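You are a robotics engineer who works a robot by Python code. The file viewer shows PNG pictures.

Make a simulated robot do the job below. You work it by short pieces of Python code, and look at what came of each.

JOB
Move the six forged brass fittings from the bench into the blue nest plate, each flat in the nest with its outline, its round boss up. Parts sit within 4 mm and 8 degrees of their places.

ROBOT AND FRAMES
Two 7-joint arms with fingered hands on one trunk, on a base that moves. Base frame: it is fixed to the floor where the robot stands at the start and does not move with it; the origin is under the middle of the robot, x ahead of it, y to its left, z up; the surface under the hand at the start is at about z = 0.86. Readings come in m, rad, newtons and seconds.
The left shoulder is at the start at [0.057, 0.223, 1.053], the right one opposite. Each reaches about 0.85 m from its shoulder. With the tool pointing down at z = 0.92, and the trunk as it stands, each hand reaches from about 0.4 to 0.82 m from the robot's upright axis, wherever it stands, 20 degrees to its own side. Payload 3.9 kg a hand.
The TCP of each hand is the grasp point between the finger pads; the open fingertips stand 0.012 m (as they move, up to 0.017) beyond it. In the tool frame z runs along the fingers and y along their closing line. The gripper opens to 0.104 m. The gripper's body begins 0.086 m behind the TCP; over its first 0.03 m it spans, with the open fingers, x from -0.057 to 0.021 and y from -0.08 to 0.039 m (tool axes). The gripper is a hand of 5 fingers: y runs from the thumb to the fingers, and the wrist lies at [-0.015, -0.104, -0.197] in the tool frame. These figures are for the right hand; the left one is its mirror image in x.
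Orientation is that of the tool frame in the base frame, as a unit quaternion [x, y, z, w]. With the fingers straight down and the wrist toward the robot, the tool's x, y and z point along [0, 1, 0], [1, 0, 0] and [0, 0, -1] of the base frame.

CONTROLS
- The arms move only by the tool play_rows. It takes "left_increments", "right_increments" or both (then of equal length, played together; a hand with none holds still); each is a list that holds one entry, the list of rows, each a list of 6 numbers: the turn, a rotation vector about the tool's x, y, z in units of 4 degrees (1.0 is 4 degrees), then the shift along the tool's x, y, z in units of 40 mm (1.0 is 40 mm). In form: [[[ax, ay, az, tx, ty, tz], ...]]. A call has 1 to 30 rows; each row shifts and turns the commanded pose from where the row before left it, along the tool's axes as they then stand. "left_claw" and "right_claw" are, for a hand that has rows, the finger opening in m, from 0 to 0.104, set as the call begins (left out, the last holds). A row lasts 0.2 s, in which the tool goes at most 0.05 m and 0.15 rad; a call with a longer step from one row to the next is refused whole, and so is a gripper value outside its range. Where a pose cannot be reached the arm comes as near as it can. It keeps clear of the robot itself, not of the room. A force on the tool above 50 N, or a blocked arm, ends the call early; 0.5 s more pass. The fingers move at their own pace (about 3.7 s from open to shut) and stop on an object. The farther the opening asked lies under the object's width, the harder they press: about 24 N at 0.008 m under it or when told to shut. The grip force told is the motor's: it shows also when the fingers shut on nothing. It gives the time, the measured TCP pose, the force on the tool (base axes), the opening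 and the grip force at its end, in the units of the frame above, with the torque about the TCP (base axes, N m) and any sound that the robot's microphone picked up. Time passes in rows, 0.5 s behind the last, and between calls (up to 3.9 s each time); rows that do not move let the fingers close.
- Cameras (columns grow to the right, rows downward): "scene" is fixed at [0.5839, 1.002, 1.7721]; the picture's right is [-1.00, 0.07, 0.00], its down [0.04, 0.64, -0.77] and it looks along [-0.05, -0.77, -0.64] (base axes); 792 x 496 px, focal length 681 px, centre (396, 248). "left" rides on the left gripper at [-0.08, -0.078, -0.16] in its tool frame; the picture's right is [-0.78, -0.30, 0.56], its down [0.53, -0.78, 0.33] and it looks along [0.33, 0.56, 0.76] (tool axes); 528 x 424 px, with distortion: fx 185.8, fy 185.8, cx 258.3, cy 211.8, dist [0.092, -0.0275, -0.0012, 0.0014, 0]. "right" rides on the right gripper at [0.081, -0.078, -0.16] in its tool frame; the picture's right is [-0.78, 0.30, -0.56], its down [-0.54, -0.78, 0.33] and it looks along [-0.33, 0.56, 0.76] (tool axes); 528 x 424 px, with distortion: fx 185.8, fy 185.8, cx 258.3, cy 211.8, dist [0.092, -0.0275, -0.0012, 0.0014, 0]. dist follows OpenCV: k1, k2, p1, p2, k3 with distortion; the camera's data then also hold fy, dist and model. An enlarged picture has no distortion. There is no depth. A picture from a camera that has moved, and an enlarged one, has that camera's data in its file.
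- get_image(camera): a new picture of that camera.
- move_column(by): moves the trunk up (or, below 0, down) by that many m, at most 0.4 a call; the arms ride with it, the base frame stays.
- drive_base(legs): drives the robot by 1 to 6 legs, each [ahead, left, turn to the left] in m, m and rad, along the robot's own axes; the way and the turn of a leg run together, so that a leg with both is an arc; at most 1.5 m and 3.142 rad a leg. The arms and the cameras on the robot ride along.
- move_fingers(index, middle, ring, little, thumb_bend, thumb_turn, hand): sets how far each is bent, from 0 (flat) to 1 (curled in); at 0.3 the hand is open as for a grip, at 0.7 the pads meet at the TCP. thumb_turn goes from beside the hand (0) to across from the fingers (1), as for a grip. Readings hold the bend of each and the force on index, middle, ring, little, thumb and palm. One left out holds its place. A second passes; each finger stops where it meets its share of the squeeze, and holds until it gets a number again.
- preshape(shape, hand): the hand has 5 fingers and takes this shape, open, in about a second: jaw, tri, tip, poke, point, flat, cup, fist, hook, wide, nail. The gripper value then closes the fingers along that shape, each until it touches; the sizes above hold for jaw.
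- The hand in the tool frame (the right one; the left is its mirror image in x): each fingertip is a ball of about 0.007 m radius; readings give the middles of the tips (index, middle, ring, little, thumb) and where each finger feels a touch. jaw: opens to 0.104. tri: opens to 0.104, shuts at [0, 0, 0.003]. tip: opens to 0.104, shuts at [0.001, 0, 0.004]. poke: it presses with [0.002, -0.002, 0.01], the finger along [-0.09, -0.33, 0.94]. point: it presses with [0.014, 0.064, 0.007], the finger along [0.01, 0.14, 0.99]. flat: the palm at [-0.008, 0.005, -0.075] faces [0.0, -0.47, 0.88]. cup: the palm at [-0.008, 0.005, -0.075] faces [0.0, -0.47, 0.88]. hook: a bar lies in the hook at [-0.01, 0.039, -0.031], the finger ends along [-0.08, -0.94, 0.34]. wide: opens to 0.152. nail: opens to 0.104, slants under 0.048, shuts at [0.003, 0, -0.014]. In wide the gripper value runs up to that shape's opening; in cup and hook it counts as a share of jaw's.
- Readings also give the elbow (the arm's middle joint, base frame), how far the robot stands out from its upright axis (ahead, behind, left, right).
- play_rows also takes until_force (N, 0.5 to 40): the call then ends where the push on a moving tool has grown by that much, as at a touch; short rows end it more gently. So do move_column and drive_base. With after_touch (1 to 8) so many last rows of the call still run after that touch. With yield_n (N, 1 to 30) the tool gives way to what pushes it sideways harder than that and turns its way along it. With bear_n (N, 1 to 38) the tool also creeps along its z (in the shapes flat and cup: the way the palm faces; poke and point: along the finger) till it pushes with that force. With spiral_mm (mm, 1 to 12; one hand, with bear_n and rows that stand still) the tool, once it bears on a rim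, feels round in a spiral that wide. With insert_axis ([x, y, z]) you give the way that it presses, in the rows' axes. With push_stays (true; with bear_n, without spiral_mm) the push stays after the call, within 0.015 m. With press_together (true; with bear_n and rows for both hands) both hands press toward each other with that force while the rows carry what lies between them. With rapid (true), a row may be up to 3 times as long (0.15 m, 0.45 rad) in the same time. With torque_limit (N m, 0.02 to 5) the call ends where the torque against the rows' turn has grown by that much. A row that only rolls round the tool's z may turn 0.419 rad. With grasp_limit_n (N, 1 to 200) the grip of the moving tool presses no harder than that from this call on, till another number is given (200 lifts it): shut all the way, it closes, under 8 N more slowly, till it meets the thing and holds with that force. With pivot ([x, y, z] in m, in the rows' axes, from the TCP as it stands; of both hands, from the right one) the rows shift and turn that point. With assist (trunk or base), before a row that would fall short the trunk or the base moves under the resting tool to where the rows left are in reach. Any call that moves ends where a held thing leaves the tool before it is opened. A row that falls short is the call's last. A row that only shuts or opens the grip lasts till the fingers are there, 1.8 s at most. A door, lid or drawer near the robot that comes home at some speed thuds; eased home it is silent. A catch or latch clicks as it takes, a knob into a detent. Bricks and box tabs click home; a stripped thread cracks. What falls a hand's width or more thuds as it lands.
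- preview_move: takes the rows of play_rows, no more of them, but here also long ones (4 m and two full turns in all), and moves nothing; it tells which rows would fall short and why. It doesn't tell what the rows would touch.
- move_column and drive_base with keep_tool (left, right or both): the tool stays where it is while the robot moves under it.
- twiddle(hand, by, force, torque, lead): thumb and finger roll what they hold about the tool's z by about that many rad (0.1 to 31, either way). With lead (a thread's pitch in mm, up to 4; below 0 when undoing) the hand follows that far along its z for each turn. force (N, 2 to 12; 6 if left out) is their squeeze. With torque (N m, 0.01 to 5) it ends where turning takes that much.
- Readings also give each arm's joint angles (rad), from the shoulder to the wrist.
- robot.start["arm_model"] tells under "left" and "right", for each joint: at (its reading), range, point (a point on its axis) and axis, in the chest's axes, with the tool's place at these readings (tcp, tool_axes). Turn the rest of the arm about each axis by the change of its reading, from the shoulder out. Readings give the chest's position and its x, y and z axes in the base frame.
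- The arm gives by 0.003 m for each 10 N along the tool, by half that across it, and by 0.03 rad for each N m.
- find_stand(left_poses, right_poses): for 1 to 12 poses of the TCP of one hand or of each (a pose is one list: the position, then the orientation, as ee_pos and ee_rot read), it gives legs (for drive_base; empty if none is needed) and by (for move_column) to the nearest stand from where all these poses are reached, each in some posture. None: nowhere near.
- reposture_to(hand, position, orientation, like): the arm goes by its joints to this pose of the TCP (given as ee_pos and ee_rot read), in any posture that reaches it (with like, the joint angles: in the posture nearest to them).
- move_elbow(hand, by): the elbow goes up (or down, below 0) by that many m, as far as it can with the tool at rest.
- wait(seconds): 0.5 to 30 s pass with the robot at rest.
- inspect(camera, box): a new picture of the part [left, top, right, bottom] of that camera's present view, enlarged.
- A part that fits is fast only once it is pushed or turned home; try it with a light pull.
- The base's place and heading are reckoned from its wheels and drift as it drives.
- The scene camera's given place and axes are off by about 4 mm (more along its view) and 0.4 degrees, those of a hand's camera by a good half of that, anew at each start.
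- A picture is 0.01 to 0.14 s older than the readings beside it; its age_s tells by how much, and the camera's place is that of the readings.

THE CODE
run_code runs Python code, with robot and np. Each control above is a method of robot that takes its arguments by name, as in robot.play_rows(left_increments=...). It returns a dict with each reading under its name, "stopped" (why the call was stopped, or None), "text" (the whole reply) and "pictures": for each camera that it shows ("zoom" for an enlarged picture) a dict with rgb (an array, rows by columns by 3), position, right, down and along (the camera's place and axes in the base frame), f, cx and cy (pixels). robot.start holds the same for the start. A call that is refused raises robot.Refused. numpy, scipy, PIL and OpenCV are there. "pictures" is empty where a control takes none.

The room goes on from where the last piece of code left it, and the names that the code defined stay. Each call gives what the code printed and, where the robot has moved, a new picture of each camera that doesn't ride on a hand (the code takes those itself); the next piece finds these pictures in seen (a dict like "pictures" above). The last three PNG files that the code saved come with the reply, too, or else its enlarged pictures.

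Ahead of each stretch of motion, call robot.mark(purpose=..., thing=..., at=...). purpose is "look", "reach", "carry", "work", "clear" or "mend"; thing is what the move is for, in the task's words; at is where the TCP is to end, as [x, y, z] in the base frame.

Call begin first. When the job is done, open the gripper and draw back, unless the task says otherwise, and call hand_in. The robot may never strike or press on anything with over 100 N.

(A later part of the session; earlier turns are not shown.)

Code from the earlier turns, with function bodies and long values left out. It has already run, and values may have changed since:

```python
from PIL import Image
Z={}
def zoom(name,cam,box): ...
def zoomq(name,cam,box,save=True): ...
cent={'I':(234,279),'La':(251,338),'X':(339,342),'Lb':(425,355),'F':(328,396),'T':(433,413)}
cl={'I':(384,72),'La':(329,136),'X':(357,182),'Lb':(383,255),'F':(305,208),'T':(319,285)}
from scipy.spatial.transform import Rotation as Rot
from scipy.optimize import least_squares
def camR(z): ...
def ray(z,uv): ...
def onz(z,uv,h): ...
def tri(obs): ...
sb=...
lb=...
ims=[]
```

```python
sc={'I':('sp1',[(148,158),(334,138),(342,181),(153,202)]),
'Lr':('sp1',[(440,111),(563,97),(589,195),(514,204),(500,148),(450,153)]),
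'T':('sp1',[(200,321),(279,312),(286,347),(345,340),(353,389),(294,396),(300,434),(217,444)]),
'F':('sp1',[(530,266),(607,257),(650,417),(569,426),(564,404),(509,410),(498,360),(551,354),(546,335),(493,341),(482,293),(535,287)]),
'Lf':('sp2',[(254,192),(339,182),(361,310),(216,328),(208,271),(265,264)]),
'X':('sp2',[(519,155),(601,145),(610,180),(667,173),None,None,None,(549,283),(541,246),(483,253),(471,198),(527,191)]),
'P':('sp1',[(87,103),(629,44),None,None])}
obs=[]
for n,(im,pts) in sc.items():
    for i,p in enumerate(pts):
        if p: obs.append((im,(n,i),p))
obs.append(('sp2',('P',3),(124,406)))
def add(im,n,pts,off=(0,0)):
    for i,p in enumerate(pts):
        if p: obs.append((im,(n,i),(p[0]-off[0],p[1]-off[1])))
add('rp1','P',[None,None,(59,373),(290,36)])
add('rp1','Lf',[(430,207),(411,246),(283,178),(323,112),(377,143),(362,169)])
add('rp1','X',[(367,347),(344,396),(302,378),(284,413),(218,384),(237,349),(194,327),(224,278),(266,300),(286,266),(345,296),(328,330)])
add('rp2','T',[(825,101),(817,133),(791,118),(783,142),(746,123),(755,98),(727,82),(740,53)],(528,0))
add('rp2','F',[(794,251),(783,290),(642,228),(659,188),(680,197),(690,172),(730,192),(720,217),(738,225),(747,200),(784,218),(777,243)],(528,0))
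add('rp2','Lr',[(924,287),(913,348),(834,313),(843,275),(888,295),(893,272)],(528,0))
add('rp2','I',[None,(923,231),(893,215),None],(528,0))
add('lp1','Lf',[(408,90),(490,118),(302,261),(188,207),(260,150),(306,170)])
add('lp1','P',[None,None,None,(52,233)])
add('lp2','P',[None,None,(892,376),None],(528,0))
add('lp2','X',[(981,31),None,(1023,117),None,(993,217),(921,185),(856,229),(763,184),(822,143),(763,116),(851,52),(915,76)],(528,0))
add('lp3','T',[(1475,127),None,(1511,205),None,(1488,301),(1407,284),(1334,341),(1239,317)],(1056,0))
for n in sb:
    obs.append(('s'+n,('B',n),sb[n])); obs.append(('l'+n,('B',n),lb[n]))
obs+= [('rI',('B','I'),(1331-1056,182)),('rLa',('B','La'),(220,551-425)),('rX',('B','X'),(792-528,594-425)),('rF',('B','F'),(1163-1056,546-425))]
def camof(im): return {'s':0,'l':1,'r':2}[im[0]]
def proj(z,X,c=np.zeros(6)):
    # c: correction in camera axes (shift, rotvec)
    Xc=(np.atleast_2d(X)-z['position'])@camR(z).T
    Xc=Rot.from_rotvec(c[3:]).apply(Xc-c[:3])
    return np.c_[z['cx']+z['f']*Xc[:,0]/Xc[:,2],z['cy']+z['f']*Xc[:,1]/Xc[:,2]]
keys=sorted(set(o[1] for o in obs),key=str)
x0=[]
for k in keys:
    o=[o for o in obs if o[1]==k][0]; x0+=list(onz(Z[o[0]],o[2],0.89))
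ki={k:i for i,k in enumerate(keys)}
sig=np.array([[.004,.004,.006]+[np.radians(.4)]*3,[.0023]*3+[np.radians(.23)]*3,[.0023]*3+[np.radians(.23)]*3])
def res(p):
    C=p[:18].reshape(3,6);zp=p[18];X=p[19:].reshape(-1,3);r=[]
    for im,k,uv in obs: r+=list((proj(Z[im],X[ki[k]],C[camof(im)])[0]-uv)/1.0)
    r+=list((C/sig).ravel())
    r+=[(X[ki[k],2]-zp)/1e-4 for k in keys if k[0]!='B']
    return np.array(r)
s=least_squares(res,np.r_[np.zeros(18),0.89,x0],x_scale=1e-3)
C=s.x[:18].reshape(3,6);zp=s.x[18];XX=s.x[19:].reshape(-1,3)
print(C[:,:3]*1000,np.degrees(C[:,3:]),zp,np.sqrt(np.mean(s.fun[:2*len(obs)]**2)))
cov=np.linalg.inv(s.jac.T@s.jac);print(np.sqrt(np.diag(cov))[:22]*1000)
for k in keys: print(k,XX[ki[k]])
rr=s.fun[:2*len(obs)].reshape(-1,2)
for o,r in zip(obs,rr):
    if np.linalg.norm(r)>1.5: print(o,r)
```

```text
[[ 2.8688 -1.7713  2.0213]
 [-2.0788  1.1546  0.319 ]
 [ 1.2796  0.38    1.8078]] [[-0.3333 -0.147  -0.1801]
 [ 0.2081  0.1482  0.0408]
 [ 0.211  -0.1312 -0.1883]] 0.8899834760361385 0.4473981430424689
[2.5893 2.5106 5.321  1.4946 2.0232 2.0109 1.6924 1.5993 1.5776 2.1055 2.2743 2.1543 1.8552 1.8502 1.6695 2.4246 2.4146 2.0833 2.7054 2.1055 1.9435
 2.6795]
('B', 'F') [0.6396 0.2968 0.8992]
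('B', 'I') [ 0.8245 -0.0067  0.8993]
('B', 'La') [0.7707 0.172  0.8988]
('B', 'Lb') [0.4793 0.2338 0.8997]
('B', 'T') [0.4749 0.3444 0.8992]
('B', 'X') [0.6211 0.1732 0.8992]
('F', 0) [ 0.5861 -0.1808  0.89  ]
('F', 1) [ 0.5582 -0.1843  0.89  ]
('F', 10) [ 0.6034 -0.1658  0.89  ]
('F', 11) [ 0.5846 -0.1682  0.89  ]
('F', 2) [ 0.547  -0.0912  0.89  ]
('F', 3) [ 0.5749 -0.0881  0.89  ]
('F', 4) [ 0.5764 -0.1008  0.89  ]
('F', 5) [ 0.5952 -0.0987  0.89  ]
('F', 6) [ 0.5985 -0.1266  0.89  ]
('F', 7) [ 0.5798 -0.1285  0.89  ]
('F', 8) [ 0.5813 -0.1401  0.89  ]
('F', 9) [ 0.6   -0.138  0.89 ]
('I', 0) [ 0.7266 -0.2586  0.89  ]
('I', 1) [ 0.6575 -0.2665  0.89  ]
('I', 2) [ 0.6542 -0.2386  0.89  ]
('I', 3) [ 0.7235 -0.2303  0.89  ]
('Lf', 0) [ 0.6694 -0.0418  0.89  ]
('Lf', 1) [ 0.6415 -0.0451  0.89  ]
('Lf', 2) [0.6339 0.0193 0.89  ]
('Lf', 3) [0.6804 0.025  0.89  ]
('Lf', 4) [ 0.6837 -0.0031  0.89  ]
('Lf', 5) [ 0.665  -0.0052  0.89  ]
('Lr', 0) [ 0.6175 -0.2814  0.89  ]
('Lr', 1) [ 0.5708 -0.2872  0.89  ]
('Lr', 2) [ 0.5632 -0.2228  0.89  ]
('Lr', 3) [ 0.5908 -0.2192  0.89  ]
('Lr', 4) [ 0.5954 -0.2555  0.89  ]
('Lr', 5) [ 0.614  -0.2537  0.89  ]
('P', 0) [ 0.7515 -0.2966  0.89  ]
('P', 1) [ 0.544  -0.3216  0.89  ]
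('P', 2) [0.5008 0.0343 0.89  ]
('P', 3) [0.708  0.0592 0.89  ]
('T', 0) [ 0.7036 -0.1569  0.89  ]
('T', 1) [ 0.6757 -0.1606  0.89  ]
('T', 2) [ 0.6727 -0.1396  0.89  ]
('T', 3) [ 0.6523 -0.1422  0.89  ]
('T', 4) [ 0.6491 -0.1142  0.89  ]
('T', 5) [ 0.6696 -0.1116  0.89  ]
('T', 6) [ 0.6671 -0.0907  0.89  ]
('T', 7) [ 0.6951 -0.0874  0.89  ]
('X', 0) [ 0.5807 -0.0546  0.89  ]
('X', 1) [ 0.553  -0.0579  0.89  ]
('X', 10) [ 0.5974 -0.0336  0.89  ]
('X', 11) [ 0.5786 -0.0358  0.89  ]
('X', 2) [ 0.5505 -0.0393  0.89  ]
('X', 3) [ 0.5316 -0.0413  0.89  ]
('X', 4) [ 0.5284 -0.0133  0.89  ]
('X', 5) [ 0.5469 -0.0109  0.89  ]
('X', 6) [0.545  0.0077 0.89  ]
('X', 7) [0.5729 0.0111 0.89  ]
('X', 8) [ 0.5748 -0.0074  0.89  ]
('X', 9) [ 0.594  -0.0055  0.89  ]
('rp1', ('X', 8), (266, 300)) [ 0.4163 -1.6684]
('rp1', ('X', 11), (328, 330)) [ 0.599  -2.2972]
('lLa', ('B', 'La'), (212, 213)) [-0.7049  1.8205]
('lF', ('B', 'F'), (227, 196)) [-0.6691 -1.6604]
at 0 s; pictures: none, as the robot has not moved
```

```python
src=r'''
import numpy as np, cv2
from scipy.spatial.transform import Rotation as Rot
from scipy.optimize import least_squares
from scipy.ndimage import map_coordinates, gaussian_filter
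# arms: (origin x, angle deg, length key)
ARMS={'I':[(0,0,'li'),(0,180,'li')],
'T':[(0,0,'lt'),(0,180,'lt'),(0,90,'ltb')],
'X':[(0,0,'lx'),(0,90,'lx'),(0,180,'lx'),(0,270,'lx')],
'La':[(0,0,'ll'),(0,90,'ls')],
'Lb':[(0,0,'ll'),(0,-90,'ls')],
'F':[(0,0,'lf'),(0,180,'lf'),(1,90,'lfb'),(-1,90,'lfb')]}
SH=dict(a=.013,r=.0115,ln=.013,ch=.0015,ca=.0015,rb=.007,hb=.026,rt=.006,fo=.020,li=.034,lt=.034,ltb=.034,lx=.032,ll=.050,ls=.032,lf=.046,lfb=.032)
def arms(n,S):
    for o,ang,k in ARMS[n]:
        t=np.radians(ang); u=np.array([np.cos(t),np.sin(t),0]); v=np.array([-np.sin(t),np.cos(t),0])
        yield np.array([o*S['fo'],0,0]),u,v,S[k]
W=np.array([0,0,1.])
def model_pts(n,S,cam):
    P=[];D=[]
    def seg(a,b,m=3):
        for t in (np.arange(m)+1)/(m+1): P.append(a+(b-a)*t); D.append((b-a)/np.linalg.norm(b-a))
    th=np.radians(22.5+45*np.arange(9)); c=np.cos(np.radians(22.5))
    for o,u,v,L in arms(n,S):
        ring=lambda s,a:o+u*s+(np.outer(np.cos(th),v)+np.outer(np.sin(th),W))*a/c
        r0=ring(L-S['ln'],S['a']);r1=ring(L-S['ch'],S['a']);r2=ring(L,S['a']-S['ca'])
        for i in range(8):
            seg(r0[i],r1[i],4);seg(r0[i],r0[i+1]);seg(r1[i],r1[i+1]);seg(r2[i],r2[i+1])
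        for t in np.arange(20)*np.pi/10:
            P.append(o+u*(L+.0002)+S['rb']*(v*np.cos(t)+W*np.sin(t)));D.append(-v*np.sin(t)+W*np.cos(t))
        e=cam-o;e=e-u*(e@u);d=np.linalg.norm(e);e/=d;f=np.cross(u,e);sn=S['r']/d
        for sg in (1,-1):
            q=S['r']*(e*sn+sg*f*np.sqrt(1-sn*sn)); seg(o+q+u*.006,o+q+u*(L-S['ln']),6)
    for t in np.arange(20)*np.pi/10:
        P.append(np.array([S['rt']*np.cos(t),S['rt']*np.sin(t),S['hb']]));D.append(np.array([-np.sin(t),np.cos(t),0]))
    return np.array(P),np.array(D)
def inside(n,S,X,e=1e-4):
    m=np.linalg.norm(X,axis=-1)<S['r']*1.06-e
    m|=(np.hypot(X[...,0],X[...,1])<S['rt']+.0015*np.clip((S['hb']-X[...,2])/.004,0,1)-e)&(X[...,2]>0)&(X[...,2]<S['hb']-e)
    for o,u,v,L in arms(n,S):
        s=(X-o)@u;y=np.abs((X-o)@v);z=np.abs(X[...,2])
        m|=(s>0)&(s<L-.005)&(np.hypot(y,z)<S['r']-e)
        a=S['a']-S['ca']*np.clip((s-(L-S['ch']))/S['ch'],0,1)
        m|=(s>L-S['ln']+e)&(s<L-e)&(np.maximum(np.maximum(y,z),(y+z)/2**.5)<a-e)
    return m
def visible(n,S,P,cam):
    d=cam-P;d/=np.linalg.norm(d,axis=1)[:,None]
    t=np.r_[np.arange(.0003,.004,.0003),np.arange(.004,.09,.001)]
    return ~inside(n,S,P[:,None]+d[:,None]*t[None,:,None]).any(1)
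def feat(z):
    if 'ft' not in z:
        z['ft']=gaussian_filter(np.sqrt(z['rgb'].astype(float)+4)*16,(.8,.8,0))
    return z['ft']
def search(z,uv,nn,w,thr=1.2):
    F=feat(z);t=np.arange(-w-1,w+1.01,.5);tg=np.c_[-nn[:,1],nn[:,0]]
    pr=0
    for k in (-1.5,0,1.5):
        Q=uv[:,None]+nn[:,None]*t[None,:,None]+tg[:,None]*k
        pr=pr+np.stack([map_coordinates(F[...,c],[Q[...,1]-.5,Q[...,0]-.5],order=1,mode='nearest') for c in range(3)],-1)/3
    g=np.linalg.norm(pr[:,2:]-pr[:,:-2],axis=-1);t=t[1:-1]
    pk=(g[:,1:-1]>=g[:,2:])&(g[:,1:-1]>g[:,:-2])&(g[:,1:-1]>thr)
    sc=np.where(pk,np.sqrt(g[:,1:-1])*np.exp(-(t[1:-1]/w)**2),0)
    i=sc.argmax(1)+1;ok=sc.max(1)>0;a=np.arange(len(uv))
    den=g[a,i-1]-2*g[a,i]+g[a,i+1];off=t[i]+.5*.5*(g[a,i-1]-g[a,i+1])/np.where(np.abs(den)<1e-9,-1,den)
    H,Wd=F.shape[:2];ok&=(uv[:,0]>3)&(uv[:,0]<Wd-3)&(uv[:,1]>3)&(uv[:,1]<H-3)
    return uv+nn*off[:,None],ok
def brass(z):
    if 'bm' not in z:
        f=gaussian_filter(z['rgb'].astype(float),(1,1,0))
        z['bm']=(f[...,0]>1.12*f[...,1])&(f[...,2]<.42*f[...,0])
    return z['bm']
'''
open('fitlib.py','w').write(src); exec(src)
def Tz(x,y,z,yaw): return np.array([x,y,z]),Rot.from_euler('z',yaw).as_matrix()
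def match(n,S,pose,z,c,w,mask=False):
    p,R=pose;cam=R.T@(z['position']-p)
    P,D=model_pts(n,S,cam);vis=visible(n,S,P,cam)
    uv=proj(z,P@R.T+p,c);d=proj(z,(P+D*1e-4)@R.T+p,c)-uv;d/=np.linalg.norm(d,axis=1)[:,None];nn=np.c_[-d[:,1],d[:,0]]
    q,ok=search(z,uv,nn,w);ok&=vis
    if mask:
        bm=cv2.dilate(brass(z).astype(np.uint8),np.ones((5,5),np.uint8))
        qi=np.clip(q.astype(int),0,[bm.shape[1]-1,bm.shape[0]-1]);ok&=bm[qi[:,1],qi[:,0]]>0
    return np.where(ok)[0],q[ok],nn[ok],cam
def draw(n,S,pose,z,c,img=None,col=(0,255,255)):
    p,R=pose;cam=R.T@(z['position']-p)
    P,D=model_pts(n,S,cam);vis=visible(n,S,P,cam)
    img=np.ascontiguousarray(z['rgb'].copy()) if img is None else img
    for u in proj(z,P[vis]@R.T+p,c): cv2.circle(img,(int((u[0]-.5)*16),int((u[1]-.5)*16)),14,col,-1,cv2.LINE_AA,4)
    return img
def onzc(z,uv,h,c):
    return np.r_[least_squares(lambda q:proj(z,[q[0],q[1],h],c)[0]-uv,onz(z,uv,h)[:2]).x,h]
tipuv={'I':(430,268),'La':(1278-792,135),'X':(505,722-496),'Lb':(1119-792,627-496),'F':(587,1256-992),'T':(1060-792,1230-992)}
tipuv['F']=(220,1185-992); tipuv['T']=(1060-792,1230-992)
PP={}
for n in sb:
    b=XX[ki[('B',n)]];t=onzc(Z['s'+n],np.array(tipuv[n]),0.886,C[0]);yaw=np.arctan2(t[1]-b[1],t[0]-b[0])
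    if n in 'FT': yaw+=np.pi
    PP[n]=np.array([b[0],b[1],yaw]);print(n,b,np.degrees(yaw),np.hypot(*(t-b)[:2]))
ims=[draw(n,SH,Tz(*PP[n][:2],.873,PP[n][2]),Z['s'+n],C[0]) for n in sb]
Image.fromarray(np.vstack([np.hstack(ims[0:2]),np.hstack(ims[2:4]),np.hstack(ims[4:6])])).save('fit.png')
```

```text
I [ 0.8245 -0.0067  0.8993] 126.31925431685939 0.016464628857497277
La [0.7707 0.172  0.8988] -102.9887448924462 0.04953062276750685
X [0.6211 0.1732 0.8992] 179.41802696746421 0.02312361694780461
Lb [0.4793 0.2338 0.8997] -81.5617894944936 0.05041653207278796
F [0.6396 0.2968 0.8992] 153.4355184216378 0.04198053627556628
T [0.4749 0.3444 0.8992] 162.12744700425864 0.026845741501909107
at 0 s; pictures: fit.png
```

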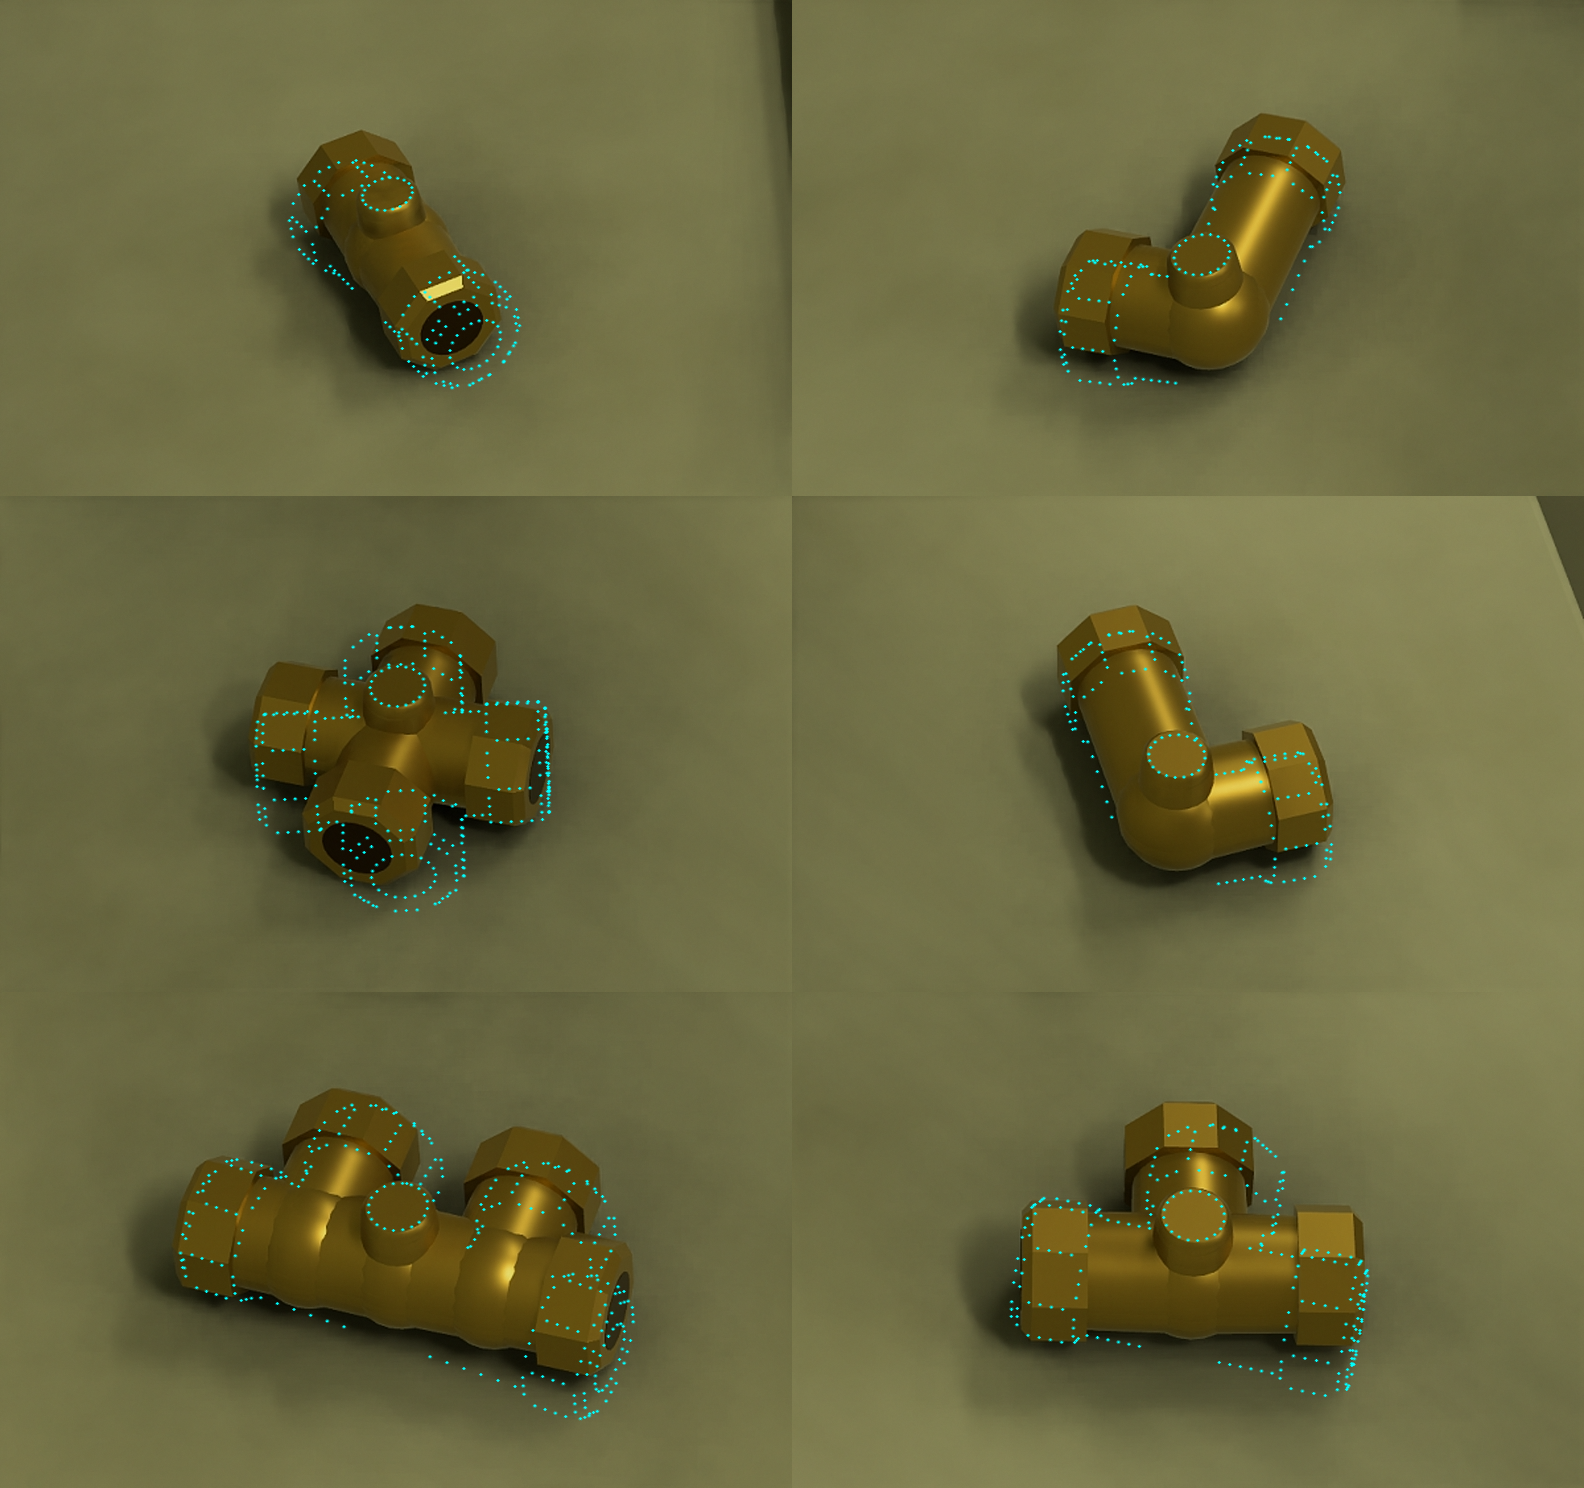

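```python
SH['hb']=.019;SH['a']=.0133;zc=.880
for n in sb:
    b=XX[ki[('B',n)]];t=onzc(Z['s'+n],np.array(tipuv[n]),0.8935,C[0]);yaw=np.arctan2(t[1]-b[1],t[0]-b[0])
    if n in 'FT': yaw+=np.pi
    PP[n]=np.array([b[0],b[1],yaw])
names=list(sb)
views={n:[k+n for k in 'slr' if k+n in Z] for n in names}
sk=list(SH)
def fit_all(w,fitcam=False):
    global zc,C
    M={(n,v):match(n,SH,Tz(*PP[n][:2],zc,PP[n][2]),Z[v],C[camof(v)],w,True) for n in names for v in views[n]}
    s0=np.array([SH[k] for k in sk])
    def f(p):
        S=dict(zip(sk,p[19:19+len(sk)]));r=[]
        for (n,v),(idx,q,nn,cam) in M.items():
            i=names.index(n);pp,R=Tz(p[3*i],p[3*i+1],p[18],p[3*i+2])
            P,_=model_pts(n,S,cam)
            r.append(((proj(Z[v],P[idx]@R.T+pp,C[camof(v)])-q)*nn).sum(1))
        r.append((p[19:19+len(sk)]-s0)/.001)
        return np.concatenate(r)
    s=least_squares(f,np.r_[np.concatenate([PP[n] for n in names]),zc,s0],loss='soft_l1',f_scale=max(.5,w/6),x_scale=1e-3,max_nfev=6)
    for i,n in enumerate(names): PP[n]=s.x[3*i:3*i+3]
    zc=s.x[18];SH.update(zip(sk,s.x[19:]));print(w,len(s.fun),np.median(np.abs(s.fun)))
import time;t0=time.time()
for w in (12,8,5,3): fit_all(w)
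print(time.time()-t0,zc,{k:round(v*1000,2) for k,v in SH.items()})
for n in names: print(n,PP[n][:2],np.degrees(PP[n][2]))
ims=[draw(n,SH,Tz(*PP[n][:2],zc,PP[n][2]),Z['s'+n],C[0]) for n in sb]
Image.fromarray(np.vstack([np.hstack(ims[0:2]),np.hstack(ims[2:4]),np.hstack(ims[4:6])])).save('fit.png')
```

```text
12 3575 0.888469407970584
8 3638 0.5243719969010385
5 3647 0.4949816903320372
3 3627 0.4609993072196823
31.030197858810425 0.8810283919814799 {'a': np.float64(12.94), 'r': np.float64(11.58), 'ln': np.float64(12.98), 'ch': np.float64(1.95), 'ca': np.float64(2.03), 'rb': np.float64(7.99), 'hb': np.float64(18.33), 'rt': np.float64(6.5), 'fo': np.float64(19.9), 'li': np.float64(33.83), 'lt': np.float64(33.79), 'ltb': np.float64(33.74), 'lx': np.float64(31.82), 'll': np.float64(49.73), 'ls': np.float64(31.86), 'lf': np.float64(45.87), 'lfb': np.float64(31.95)}
I [ 0.8248 -0.0069] 118.42100683864665
La [0.7711 0.1717] -106.52454155177195
X [0.6212 0.1733] 161.8749230689934
Lb [0.4792 0.2332] -78.96376104622473
F [0.6399 0.2972] 161.04816985345215
T [0.475  0.3448] 174.6553438125893
at 0 s; pictures: fit.png
```

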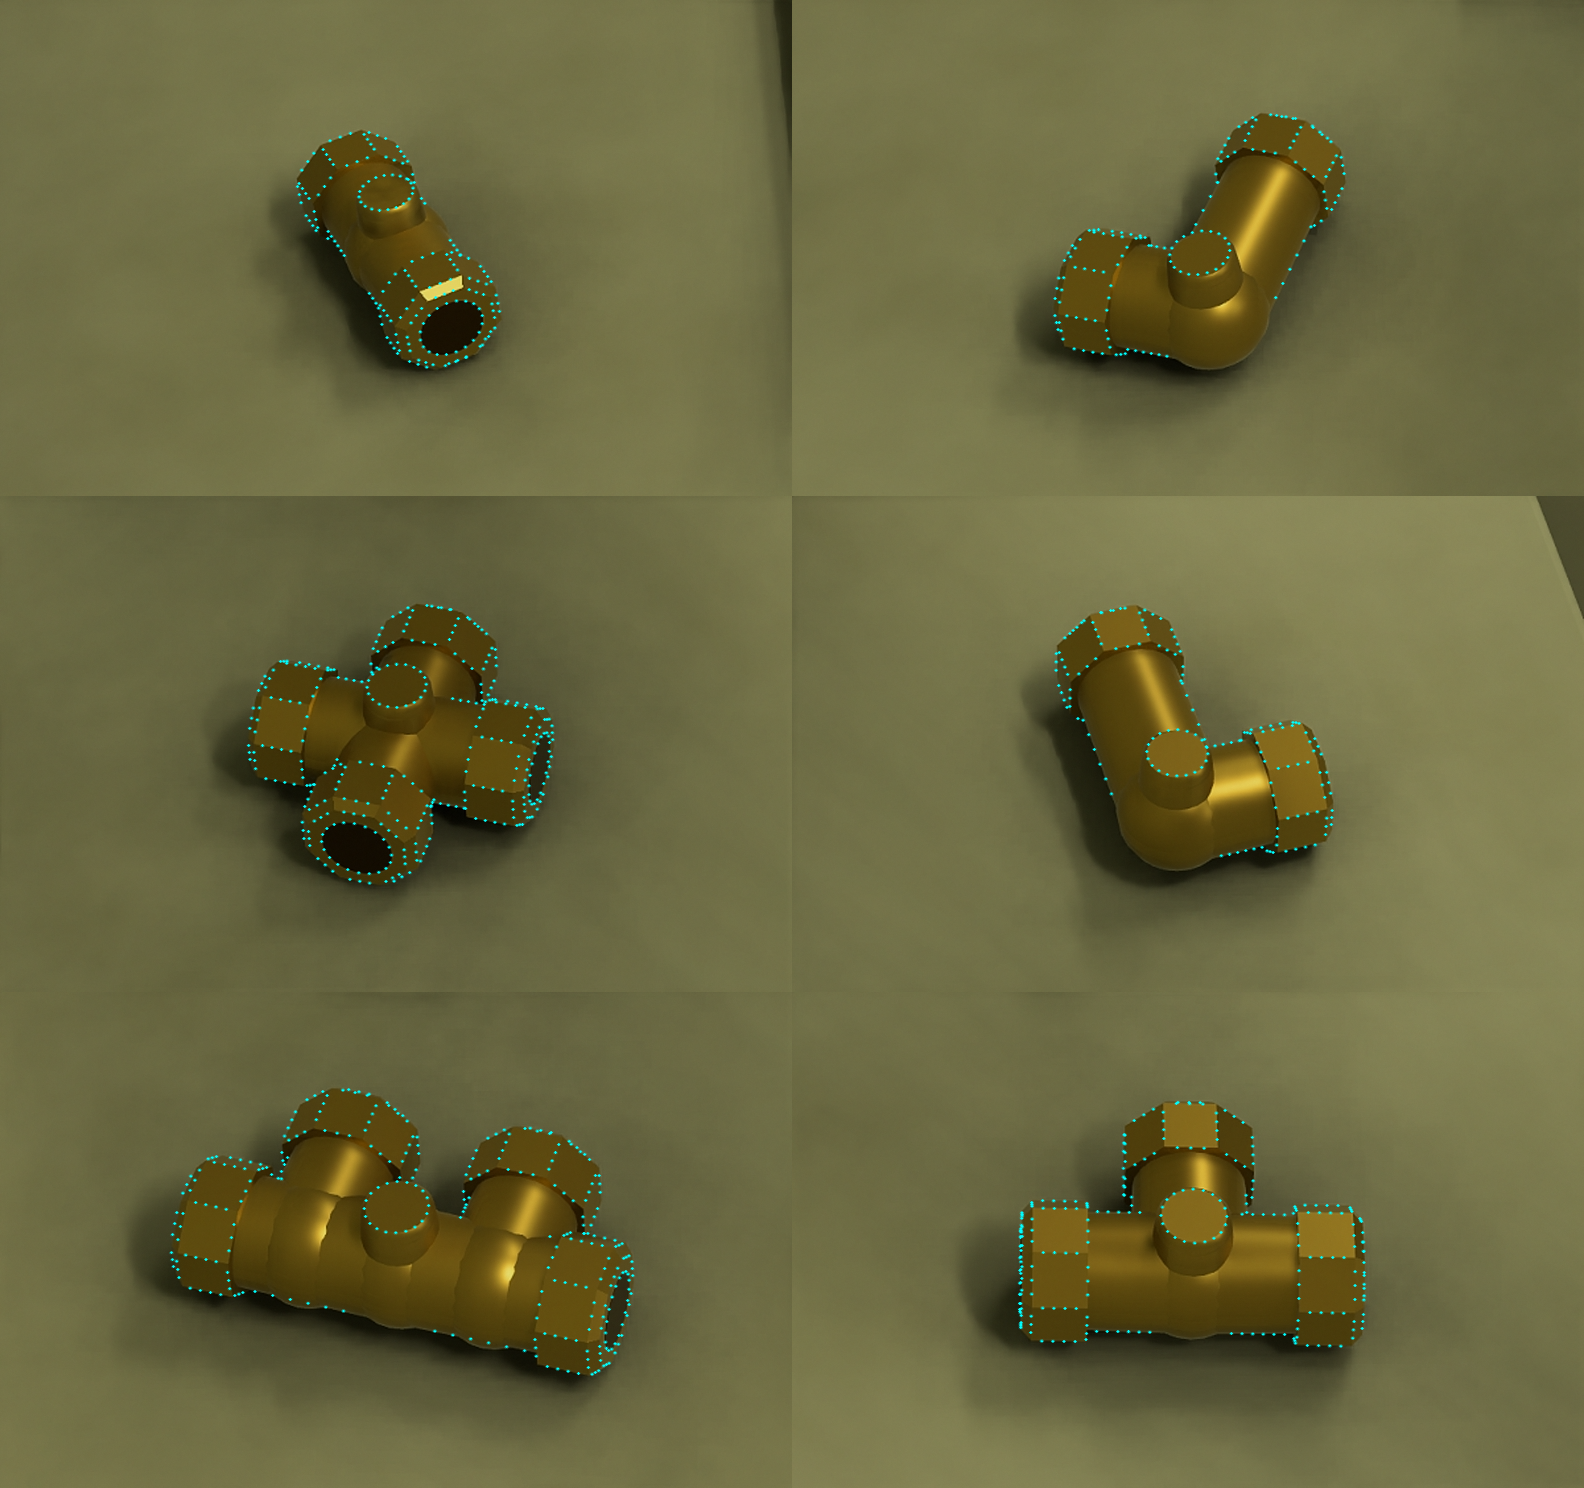

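```python
SH.update(a=.013,r=.01165,ln=.013,ch=.002,ca=.002,rb=.008,hb=.0184,rt=.0065,fo=.02,li=.034,lt=.034,ltb=.034,lx=.032,ll=.05,ls=.032,lf=.046,lfb=.032)
NY={'I':0,'T':90,'F':-90,'X':0,'La':-90,'Lb':90}
def outline(n,g):
    h=.013+g
    if n=='I': L=.034+g;p=[(L,h),(-L,h),(-L,-h),(L,-h)]
    if n=='T': L=.034+g;p=[(L,h),(h,h),(h,L),(-h,L),(-h,h),(-L,h),(-L,-h),(L,-h)]
    if n=='X': L=.032+g;p=[(L,h),(h,h),(h,L),(-h,L),(-h,h),(-L,h),(-L,-h),(-h,-h),(-h,-L),(h,-L),(h,-h),(L,-h)]
    if n in('La','Lb'):
        L=.05+g;l=.032+g;p=[(L,h),(h,h),(h,l),(-h,l),(-h,-h),(L,-h)]
        if n=='Lb':p=[(x,-y) for x,y in p][::-1]
    if n=='F': L=.046+g;l=.032+g;p=[(L,h),(.02+h,h),(.02+h,l),(.02-h,l),(.02-h,h),(-.02+h,h),(-.02+h,l),(-.02-h,l),(-.02-h,h),(-L,h),(-L,-h),(L,-h)]
    return np.array(p)
NC={'I':[.6905,-.2485],'T':[.6854,-.1239],'F':[.5665,-.1361],'X':[.5629,-.0234],'La':[.6495,.0070],'Lb':[.583,-.2715]}
NC={k:np.array(v) for k,v in NC.items()};psi=np.radians(6.85);gap=.001
def nest_pts(n,g,c,psi,z):
    o=outline(n,g);o0=outline(n,.001);P=[];D=[]
    for i in range(len(o)):
        a,b=o[i],o[(i+1)%len(o)];m=max(2,int(np.linalg.norm(o0[i]-o0[(i+1)%len(o)])/.004))
        for t in (np.arange(m)+1)/(m+1): P.append(np.r_[a+(b-a)*t,0]);D.append(np.r_[(b-a)/np.linalg.norm(b-a),0])
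    p,R=Tz(*c,z,psi+np.radians(NY[n]));return np.array(P)@R.T+p,np.array(D)@R.T
def blue(z):
    if 'bl' not in z:
        f=gaussian_filter(z['rgb'].astype(float),(1,1,0));z['bl']=(f[...,2]>1.25*f[...,0])&(f[...,2]>25)
    return z['bl']
def nmatch(n,z,c,w,P=None,D=None):
    if P is None: P,D=nest_pts(n,gap,NC[n],psi,zp)
    uv=proj(z,P,c);d=proj(z,P+D*1e-4,c)-uv;d/=np.linalg.norm(d,axis=1)[:,None];nn=np.c_[-d[:,1],d[:,0]]
    out=proj(z,P+np.cross(D,W)*1e-4,c)-uv;nn*=np.sign((out*nn).sum(1))[:,None]
    q,ok=search(z,uv,nn,w,2.0);ok&=((P-z['position'])@z['along'])>.02
    sh=np.array(z['rgb'].shape[1::-1])-1
    qi=np.clip((q+nn*3).astype(int),0,sh);ok&=blue(z)[qi[:,1],qi[:,0]]
    qi=np.clip((q-nn*3).astype(int),0,sh);f=z['rgb'][qi[:,1],qi[:,0]].astype(float)
    ok&=~brass(z)[qi[:,1],qi[:,0]]&~((f[:,1]>2*f[:,2])&(f[:,1]>45))
    return np.where(ok)[0],q[ok],nn[ok]
pv=['sp1','sp2','shl','rp1','rp2','lp1','lp2','lp3','lp']
def fit_joint(w):
    global zc,C,zp,psi,gap
    M={(n,v):match(n,SH,Tz(*PP[n][:2],zc,PP[n][2]),Z[v],C[camof(v)],w,True) for n in names for v in views[n]}
    MP={k:model_pts(k[0],SH,m[3])[0][m[0]] for k,m in M.items()}
    N={(n,v):nmatch(n,Z[v],C[camof(v)],w) for n in names for v in pv};N={k:v for k,v in N.items() if len(v[0])>3}
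    def f(p):
        Cc=p[:18].reshape(3,6);r=[]
        for (n,v),(idx,q,nn,cam) in M.items():
            i=18+3*names.index(n);pp,R=Tz(p[i],p[i+1],p[36],p[i+2])
            r.append(((proj(Z[v],MP[n,v]@R.T+pp,Cc[camof(v)])-q)*nn).sum(1))
        NP={n:nest_pts(n,p[39],p[40+2*i:42+2*i],p[38],p[37])[0] for i,n in enumerate(names)}
        for (n,v),(idx,q,nn) in N.items(): r.append(((proj(Z[v],NP[n][idx],Cc[camof(v)])-q)*nn).sum(1))
        r.append(np.tile((Cc/sig).ravel()*.2,25));return np.concatenate(r)
    s=least_squares(f,np.r_[C.ravel(),np.concatenate([PP[n] for n in names]),zc,zp,psi,gap,np.concatenate([NC[n] for n in names])],loss='soft_l1',f_scale=.5,x_scale=1e-3,max_nfev=12)
    p=s.x;C=p[:18].reshape(3,6);zc,zp,psi,gap=p[36:40]
    for i,n in enumerate(names): PP[n]=p[18+3*i:21+3*i];NC[n]=p[40+2*i:42+2*i]
    print(w,len(s.fun),np.median(np.abs(s.fun[:-450])))
for w in (4,3,2): fit_joint(w)
print(C[:,:3]*1000,np.degrees(C[:,3:]),zc,zp,np.degrees(psi),gap)
for n in names: print(n,PP[n][:2],np.degrees(PP[n][2]),NC[n])
# depths
top=onzc(Z['sp2'],np.array((124,406)),zp,C[0])
for uv in [(127,430),(131,455)]:
    print(least_squares(lambda q:proj(Z['sp2'],[top[0],top[1],q[0]],C[0])[0]-uv,[.87]).x-zp)
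top=onzc(Z['lp3'],np.array((1475-1056,127)),zp,C[1]);print(least_squares(lambda q:proj(Z['lp3'],[top[0],top[1],q[0]],C[1])[0]-(1461-1056,160),[.87]).x-zp)
```

```text
4 5276 0.15504158078600433
3 5276 0.14440910451678268
2 5235 0.14098128251382444
[[ 1.7939 -0.7145 -3.469 ]
 [-2.2113  1.6677  0.6779]
 [ 2.3811  1.1641  2.0173]] [[-0.3237 -0.185  -0.1942]
 [ 0.2278  0.1395  0.029 ]
 [ 0.2395 -0.0302 -0.1532]] 0.8785731351571315 0.8875090571248397 6.916425064364114 0.0012018009249752726
I [ 0.8266 -0.0075] 118.34422168459616 [ 0.6914 -0.2506]
La [0.7728 0.172 ] -106.74700846812213 [0.6502 0.0066]
X [0.622  0.1736] 161.75458674256652 [ 0.5633 -0.0241]
Lb [0.4793 0.2338] -78.96323666094158 [ 0.5834 -0.2738]
F [0.6407 0.2982] 160.967472238113 [ 0.5669 -0.1376]
T [0.4751 0.346 ] 174.60390615334398 [ 0.6863 -0.1251]
[-0.0105]
[-0.0215]
[-0.01]
at 0 s; pictures: none, as the robot has not moved
```

```python
AM=robot.start['arm_model']
ST=robot.start
def fk(h,q,chest=None,full=False):
    m=AM[h];R=np.eye(3);t=np.zeros(3);pts=[];axs=[]
    for i in range(7):
        a=np.array(m['axis'][i]);a/=np.linalg.norm(a);p=np.array(m['point'][i])
        pts.append(R@p+t);axs.append(R@a)
        d=q[i]-m['at'][i];K=np.array([[0,-a[2],a[1]],[a[2],0,-a[0]],[-a[1],a[0],0]]);Ri=np.eye(3)+np.sin(d)*K+(1-np.cos(d))*K@K
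        t=t+R@(p-Ri@p);R=R@Ri
    cp,cR=chest if chest is not None else (np.array(ST['chest position']),np.array(ST['chest axes']).T)
    P=cR@(R@np.array(m['tcp'])+t)+cp;Rt=cR@R@np.array(m['tool_axes']).T
    if full: return P,Rt,np.array(pts)@cR.T+cp,np.array(axs)@cR.T
    return P,Rt
R0=np.array([[0,1,0],[1,0,0],[0,0,-1.]]).T
def Rdown(phi): return Rot.from_euler('z',phi,degrees=True).as_matrix()@R0
lim=np.array(AM['left']['range'])
def ik(h,P,R,q0,chest=None,it=60):
    q=np.clip(np.array(q0,float),lim[:,0],lim[:,1])
    for k in range(it):
        p,r,pts,axs=fk(h,q,chest,True)
        e=np.r_[P-p,.3*Rot.from_matrix(R@r.T).as_rotvec()]
        if np.linalg.norm(e)<2e-4: break
        J=np.vstack([np.cross(axs,p-pts).T,.3*axs.T]);free=np.ones(7,bool)
        for _ in range(3):
            Jf=J*free;dq=Jf.T@np.linalg.solve(Jf@Jf.T+1e-4*np.eye(6),e)
            bad=((q<=lim[:,0])&(dq<0))|((q>=lim[:,1])&(dq>0))
            if not (bad&free).any():break
            free&=~bad
        dq*=min(1,.3/np.abs(dq).max());q=np.clip(q+dq,lim[:,0],lim[:,1])
    return q,np.linalg.norm(e)
for h in ('left','right'):
    print(fk(h,ST[h+'_joint angles'],full=True)[::2])
def yawrange(h,P,chest=None):
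    out={}
    for sg in (1,-1):
        q=ST[h+'_joint angles']
        for a in range(0,181,10):
            q,e=ik(h,np.array(P),Rdown(sg*a),q,chest)
            if e<1e-3: out[sg*a]=q
    k=sorted(out);return (k[0],k[-1],len(k)) if k else None
for n in names:
    print(n,'turn',round((np.degrees(psi-PP[n][2])+NY[n]+180)%360-180),[(h,yawrange(h,[*PP[n][:2],.89]),yawrange(h,[*NC[n],.90])) for h in ('left','right')])
```

```text
(array([0.4891, 0.3084, 1.1212]), array([[0.0567, 0.1542, 1.0533],
       [0.0567, 0.2237, 1.0533],
       [0.1184, 0.3001, 1.0561],
       [0.2716, 0.4703, 1.0786],
       [0.3173, 0.4327, 1.1578],
       [0.3844, 0.3233, 1.3184],
       [0.4175, 0.3233, 1.2745]]))
(array([ 0.4452, -0.1279,  1.1312]), array([[ 0.0566, -0.1529,  1.0533],
       [ 0.0566, -0.2224,  1.0533],
       [ 0.1339, -0.2771,  1.0797],
       [ 0.3196, -0.3906,  1.1547],
       [ 0.3376, -0.3157,  1.2165],
       [ 0.3406, -0.1431,  1.3284],
       [ 0.3737, -0.1431,  1.2844]]))
code12:29: RuntimeWarning: divide by zero encountered in scalar divide
  dq*=min(1,.3/np.abs(dq).max());q=np.clip(q+dq,lim[:,0],lim[:,1])
I turn -111 [('left', None, None), ('right', None, (-90, 20, 12))]
La turn 24 [('left', (-20, 30, 6), (-90, 70, 17)), ('right', None, (-60, 40, 11))]
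X turn -155 [('left', (-120, 120, 25), (-140, 90, 24)), ('right', (-10, 40, 6), (-120, 50, 18))]
Lb turn 176 [('left', (-180, 130, 32), None), ('right', (0, 70, 8), (-150, 20, 18))]
F turn 116 [('left', (-90, 120, 22), (-110, 40, 16)), ('right', None, (-150, 40, 20))]
T turn -78 [('left', (-180, 140, 33), (-50, 0, 6)), ('right', None, (-80, 30, 12))]
at 0 s; pictures: none, as the robot has not moved
```

```python
for uv in [(513,443),(411,173),(366,55)]: print('edge',onzc(ST['pictures']['scene'],np.array(uv),.8656,C[0]))
for uv in [(258,172),(176,181),(170,195),(138,490),(335,165)]: print('other',onzc(ST['pictures']['scene'],np.array(uv),.8656,C[0]))
def chest_at(x,y,th,dz=0):
    Rz=Rot.from_euler('z',th,degrees=True).as_matrix()
    return Rz@np.array(ST['chest position'])+[x,y,dz],Rz@np.array(ST['chest axes']).T
def ikc(h,P,R,q0,chest,n=12):
    # IK with null-space push away from limits
    q,e=ik(h,P,R,q0,chest)
    mid=lim.mean(1);hw=(lim[:,1]-lim[:,0])/2
    for k in range(n):
        p,r,pts,axs=fk(h,q,chest,True);J=np.vstack([np.cross(axs,p-pts).T,axs.T]);nv=np.linalg.svd(J)[2][-1]
        g=-((q-mid)/hw)**7/hw;st=np.clip(1.5*g@nv,-.15,.15)
        q2,e2=ik(h,P,R,q+nv*st,chest,10)
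        if e2<max(e,3e-4)+1e-5:q,e=q2,e2
    return q,e
def solve(P,phi,chest):
    q=ST['left_joint angles']
    for a in np.linspace(0,phi,int(abs(phi)/40)+2): q,e=ik('left',np.array(P),Rdown(a),q,chest,25)
    q,e=ikc('left',np.array(P),Rdown(phi),q,chest)
    return q,e,fk('left',q,chest,True)[2][3]
import warnings;warnings.simplefilter('ignore')
cand=[('Lb',101,-83,.018),('F',-109,7,0),('T',85,7,0),('I',28,-83,0),('I',-62,7,0),('La',73,97,.018),('La',-17,7,.03),('X',-18,7,0)]
for b in [(.1,-.1,0),(.1,-.2,0),(.12,-.15,7),(.05,-.1,-20),(.15,-.2,0),(.1,-.15,-15)]:
    ch=chest_at(*b);print(b)
    for n,p1,p2,o in cand:
        s=''
        for P,ph in ((PP[n][:2],p1),(NC[n],p2)):
            q,e,el=solve([*P,.90],ph,ch);mg=np.minimum(q-lim[:,0],lim[:,1]-q)
            s+=f' | {ph:5d} e={e*1000:5.1f} marg={mg.min():.2f}(j{mg.argmin()+1}) elbow={np.round(el,2)}'
        print('  ',n.ljust(2),s)
```

```text
edge [0.3555 0.3939 0.8656]
edge [ 0.4454 -0.3772  0.8656]
edge [ 0.5273 -1.0689  0.8656]
other [ 0.8151 -0.409   0.8656]
other [ 1.0067 -0.3841  0.8656]
other [ 1.0104 -0.3263  0.8656]
other [0.9203 0.4331 0.8656]
other [ 0.6287 -0.4266  0.8656]
(0.1, -0.1, 0)
   Lb  |   101 e=  0.1 marg=0.13(j6) elbow=[0.33 0.37 1.18] |   -83 e=  0.2 marg=0.42(j2) elbow=[0.48 0.11 1.03]
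   F   |  -109 e=  0.2 marg=0.15(j6) elbow=[0.39 0.35 1.08] |     7 e=  0.1 marg=0.50(j6) elbow=[0.47 0.16 1.16]
   T   |    85 e=  0.0 marg=0.00(j6) elbow=[0.22 0.44 1.08] |     7 e=  0.0 marg=0.50(j6) elbow=[0.48 0.16 1.09]
   I   |    28 e=  0.1 marg=0.48(j2) elbow=[0.48 0.13 1.05] |   -83 e=  0.0 marg=0.27(j2) elbow=[0.48 0.06 1.05]
   I   |   -62 e=  5.6 marg=0.19(j4) elbow=[0.48 0.12 1.07] |     7 e=  0.1 marg=0.18(j2) elbow=[0.47 0.03 1.09]
   La  |    73 e=  0.0 marg=0.24(j6) elbow=[0.47 0.23 1.09] |    97 e=  0.1 marg=0.21(j6) elbow=[0.46 0.12 1.18]
   La  |   -17 e=  0.2 marg=0.72(j6) elbow=[0.41 0.32 1.  ] |     7 e=  0.0 marg=0.49(j6) elbow=[0.44 0.29 1.08]
   X   |   -18 e=  0.1 marg=0.56(j4) elbow=[0.31 0.41 1.  ] |     7 e=  0.1 marg=0.37(j4) elbow=[0.43 0.28 1.13]
(0.1, -0.2, 0)
   Lb  |   101 e=  0.0 marg=0.00(j6) elbow=[0.26 0.33 1.12] |   -83 e=  0.0 marg=0.69(j2) elbow=[0.47 0.1  1.01]
   F   |  -109 e= 15.2 marg=0.00(j5) elbow=[0.42 0.22 1.09] |     7 e=  0.1 marg=0.40(j4) elbow=[0.44 0.16 1.14]
   T   |    85 e=  0.1 marg=0.16(j6) elbow=[0.17 0.35 1.07] |     7 e=  0.0 marg=0.50(j6) elbow=[0.46 0.15 1.07]
   I   |    28 e=  0.0 marg=0.52(j6) elbow=[0.47 0.11 1.03] |   -83 e=  0.1 marg=0.56(j2) elbow=[0.48 0.06 1.02]
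   I   |   -62 e=  8.7 marg=0.28(j4) elbow=[0.48 0.08 1.06] |     7 e=  0.0 marg=0.50(j2) elbow=[0.48 0.04 1.09]
   La  |    73 e=  0.0 marg=0.26(j6) elbow=[0.45 0.18 1.06] |    97 e=  0.1 marg=0.24(j6) elbow=[0.44 0.11 1.19]
   La  |   -17 e=  0.1 marg=0.73(j6) elbow=[0.39 0.25 1.  ] |     7 e=  0.2 marg=0.50(j6) elbow=[0.38 0.26 1.04]
   X   |   -18 e=  0.1 marg=0.71(j4) elbow=[0.26 0.33 1.  ] |     7 e=  0.2 marg=0.26(j4) elbow=[0.37 0.27 1.08]
(0.12, -0.15, 7)
   Lb  |   101 e=  0.0 marg=0.14(j6) elbow=[0.29 0.35 1.18] |   -83 e=  0.2 marg=0.42(j2) elbow=[0.48 0.11 1.03]
   F   |  -109 e=  0.2 marg=0.01(j6) elbow=[0.41 0.28 1.08] |     7 e=  0.1 marg=0.52(j6) elbow=[0.45 0.16 1.16]
   T   |    85 e=  0.1 marg=0.09(j6) elbow=[0.19 0.4  1.08] |     7 e=  0.0 marg=0.52(j6) elbow=[0.47 0.16 1.08]
   I   |    28 e=  0.2 marg=0.45(j2) elbow=[0.47 0.12 1.05] |   -83 e=  0.1 marg=0.28(j2) elbow=[0.48 0.06 1.05]
   I   |   -62 e= 13.0 marg=0.30(j4) elbow=[0.48 0.11 1.06] |     7 e=  0.0 marg=0.20(j2) elbow=[0.47 0.03 1.09]
   La  |    73 e=  0.0 marg=0.26(j6) elbow=[0.45 0.2  1.07] |    97 e=  0.2 marg=0.24(j6) elbow=[0.45 0.11 1.19]
   La  |   -17 e=  0.1 marg=0.73(j6) elbow=[0.4  0.29 1.  ] |     7 e=  0.0 marg=0.52(j6) elbow=[0.41 0.28 1.06]
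   X   |   -18 e=  0.1 marg=0.64(j4) elbow=[0.29 0.37 0.99] |     7 e=  0.2 marg=0.33(j4) elbow=[0.4  0.28 1.12]
(0.05, -0.1, -20)
   Lb  |   101 e=  0.1 marg=0.27(j4) elbow=[0.31 0.32 1.25] |   -83 e=  0.0 marg=0.76(j6) elbow=[0.5  0.11 1.01]
   F   |  -109 e=  0.0 marg=0.10(j6) elbow=[0.39 0.34 1.07] |     7 e=  0.1 marg=0.43(j6) elbow=[0.49 0.16 1.15]
   T   |    85 e=  0.2 marg=0.28(j4) elbow=[0.2  0.38 1.21] |     7 e=  0.0 marg=0.44(j6) elbow=[0.5  0.17 1.08]
   I   |    28 e=  0.0 marg=0.43(j6) elbow=[0.5  0.15 1.03] |   -83 e=  0.1 marg=0.71(j6) elbow=[0.51 0.08 1.02]
   I   |   -62 e=  0.1 marg=0.58(j4) elbow=[0.5  0.15 1.03] |     7 e=  0.1 marg=0.44(j6) elbow=[0.5  0.04 1.08]
   La  |    73 e=  0.0 marg=0.23(j6) elbow=[0.47 0.24 1.09] |    97 e=  0.1 marg=0.17(j6) elbow=[0.48 0.14 1.18]
   La  |   -17 e=  0.1 marg=0.75(j6) elbow=[0.41 0.32 1.  ] |     7 e=  0.1 marg=0.41(j6) elbow=[0.44 0.29 1.05]
   X   |   -18 e=  0.0 marg=0.51(j4) elbow=[0.28 0.4  1.08] |     7 e=  0.1 marg=0.24(j4) elbow=[0.44 0.28 1.09]
(0.15, -0.2, 0)
   Lb  |   101 e=  0.2 marg=0.00(j3) elbow=[0.27 0.34 1.13] |   -83 e=  0.1 marg=0.73(j4) elbow=[0.52 0.12 1.02]
   F   |  -109 e=  0.1 marg=0.04(j6) elbow=[0.41 0.28 1.09] |     7 e=  0.1 marg=0.25(j4) elbow=[0.48 0.16 1.17]
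   T   |    85 e=  0.0 marg=0.35(j4) elbow=[0.17 0.32 1.19] |     7 e=  0.1 marg=0.49(j6) elbow=[0.5  0.17 1.1 ]
   I   |    28 e=  0.1 marg=0.45(j6) elbow=[0.51 0.16 1.04] |   -83 e=  0.0 marg=0.67(j2) elbow=[0.53 0.09 1.01]
   I   |   -62 e=  0.0 marg=0.61(j6) elbow=[0.5  0.16 1.02] |     7 e=  0.2 marg=0.50(j6) elbow=[0.53 0.05 1.12]
   La  |    73 e=  0.0 marg=0.29(j6) elbow=[0.46 0.22 1.1 ] |    97 e=  0.1 marg=0.27(j6) elbow=[0.48 0.12 1.21]
   La  |   -17 e=  0.2 marg=0.72(j6) elbow=[0.4  0.28 1.  ] |     7 e=  0.1 marg=0.38(j4) elbow=[0.41 0.28 1.05]
   X   |   -18 e=  0.0 marg=0.53(j4) elbow=[0.26 0.35 1.03] |     7 e=  0.2 marg=0.09(j4) elbow=[0.41 0.28 1.09]
(0.1, -0.15, -15)
   Lb  |   101 e=  0.1 marg=0.18(j4) elbow=[0.29 0.3  1.25] |   -83 e=  0.2 marg=0.76(j4) elbow=[0.53 0.12 1.01]
   F   |  -109 e=  0.2 marg=0.08(j6) elbow=[0.39 0.32 1.07] |     7 e=  0.1 marg=0.28(j4) elbow=[0.5  0.16 1.16]
   T   |    85 e=  0.0 marg=0.27(j4) elbow=[0.18 0.35 1.19] |     7 e=  0.1 marg=0.44(j6) elbow=[0.52 0.17 1.09]
   I   |    28 e=  0.1 marg=0.41(j6) elbow=[0.52 0.17 1.04] |   -83 e=  0.2 marg=0.72(j6) elbow=[0.53 0.1  1.01]
   I   |   -62 e=  0.0 marg=0.63(j6) elbow=[0.51 0.18 1.01] |     7 e=  0.0 marg=0.46(j6) elbow=[0.54 0.05 1.11]
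   La  |    73 e=  0.0 marg=0.25(j6) elbow=[0.47 0.24 1.1 ] |    97 e=  0.2 marg=0.20(j6) elbow=[0.49 0.14 1.2 ]
   La  |   -17 e=  0.1 marg=0.76(j6) elbow=[0.4  0.31 1.01] |     7 e=  0.2 marg=0.37(j4) elbow=[0.44 0.29 1.05]
   X   |   -18 e=  0.0 marg=0.46(j4) elbow=[0.26 0.37 1.1 ] |     7 e=  0.2 marg=0.09(j4) elbow=[0.44 0.28 1.09]
at 0 s; pictures: none, as the robot has not moved
```

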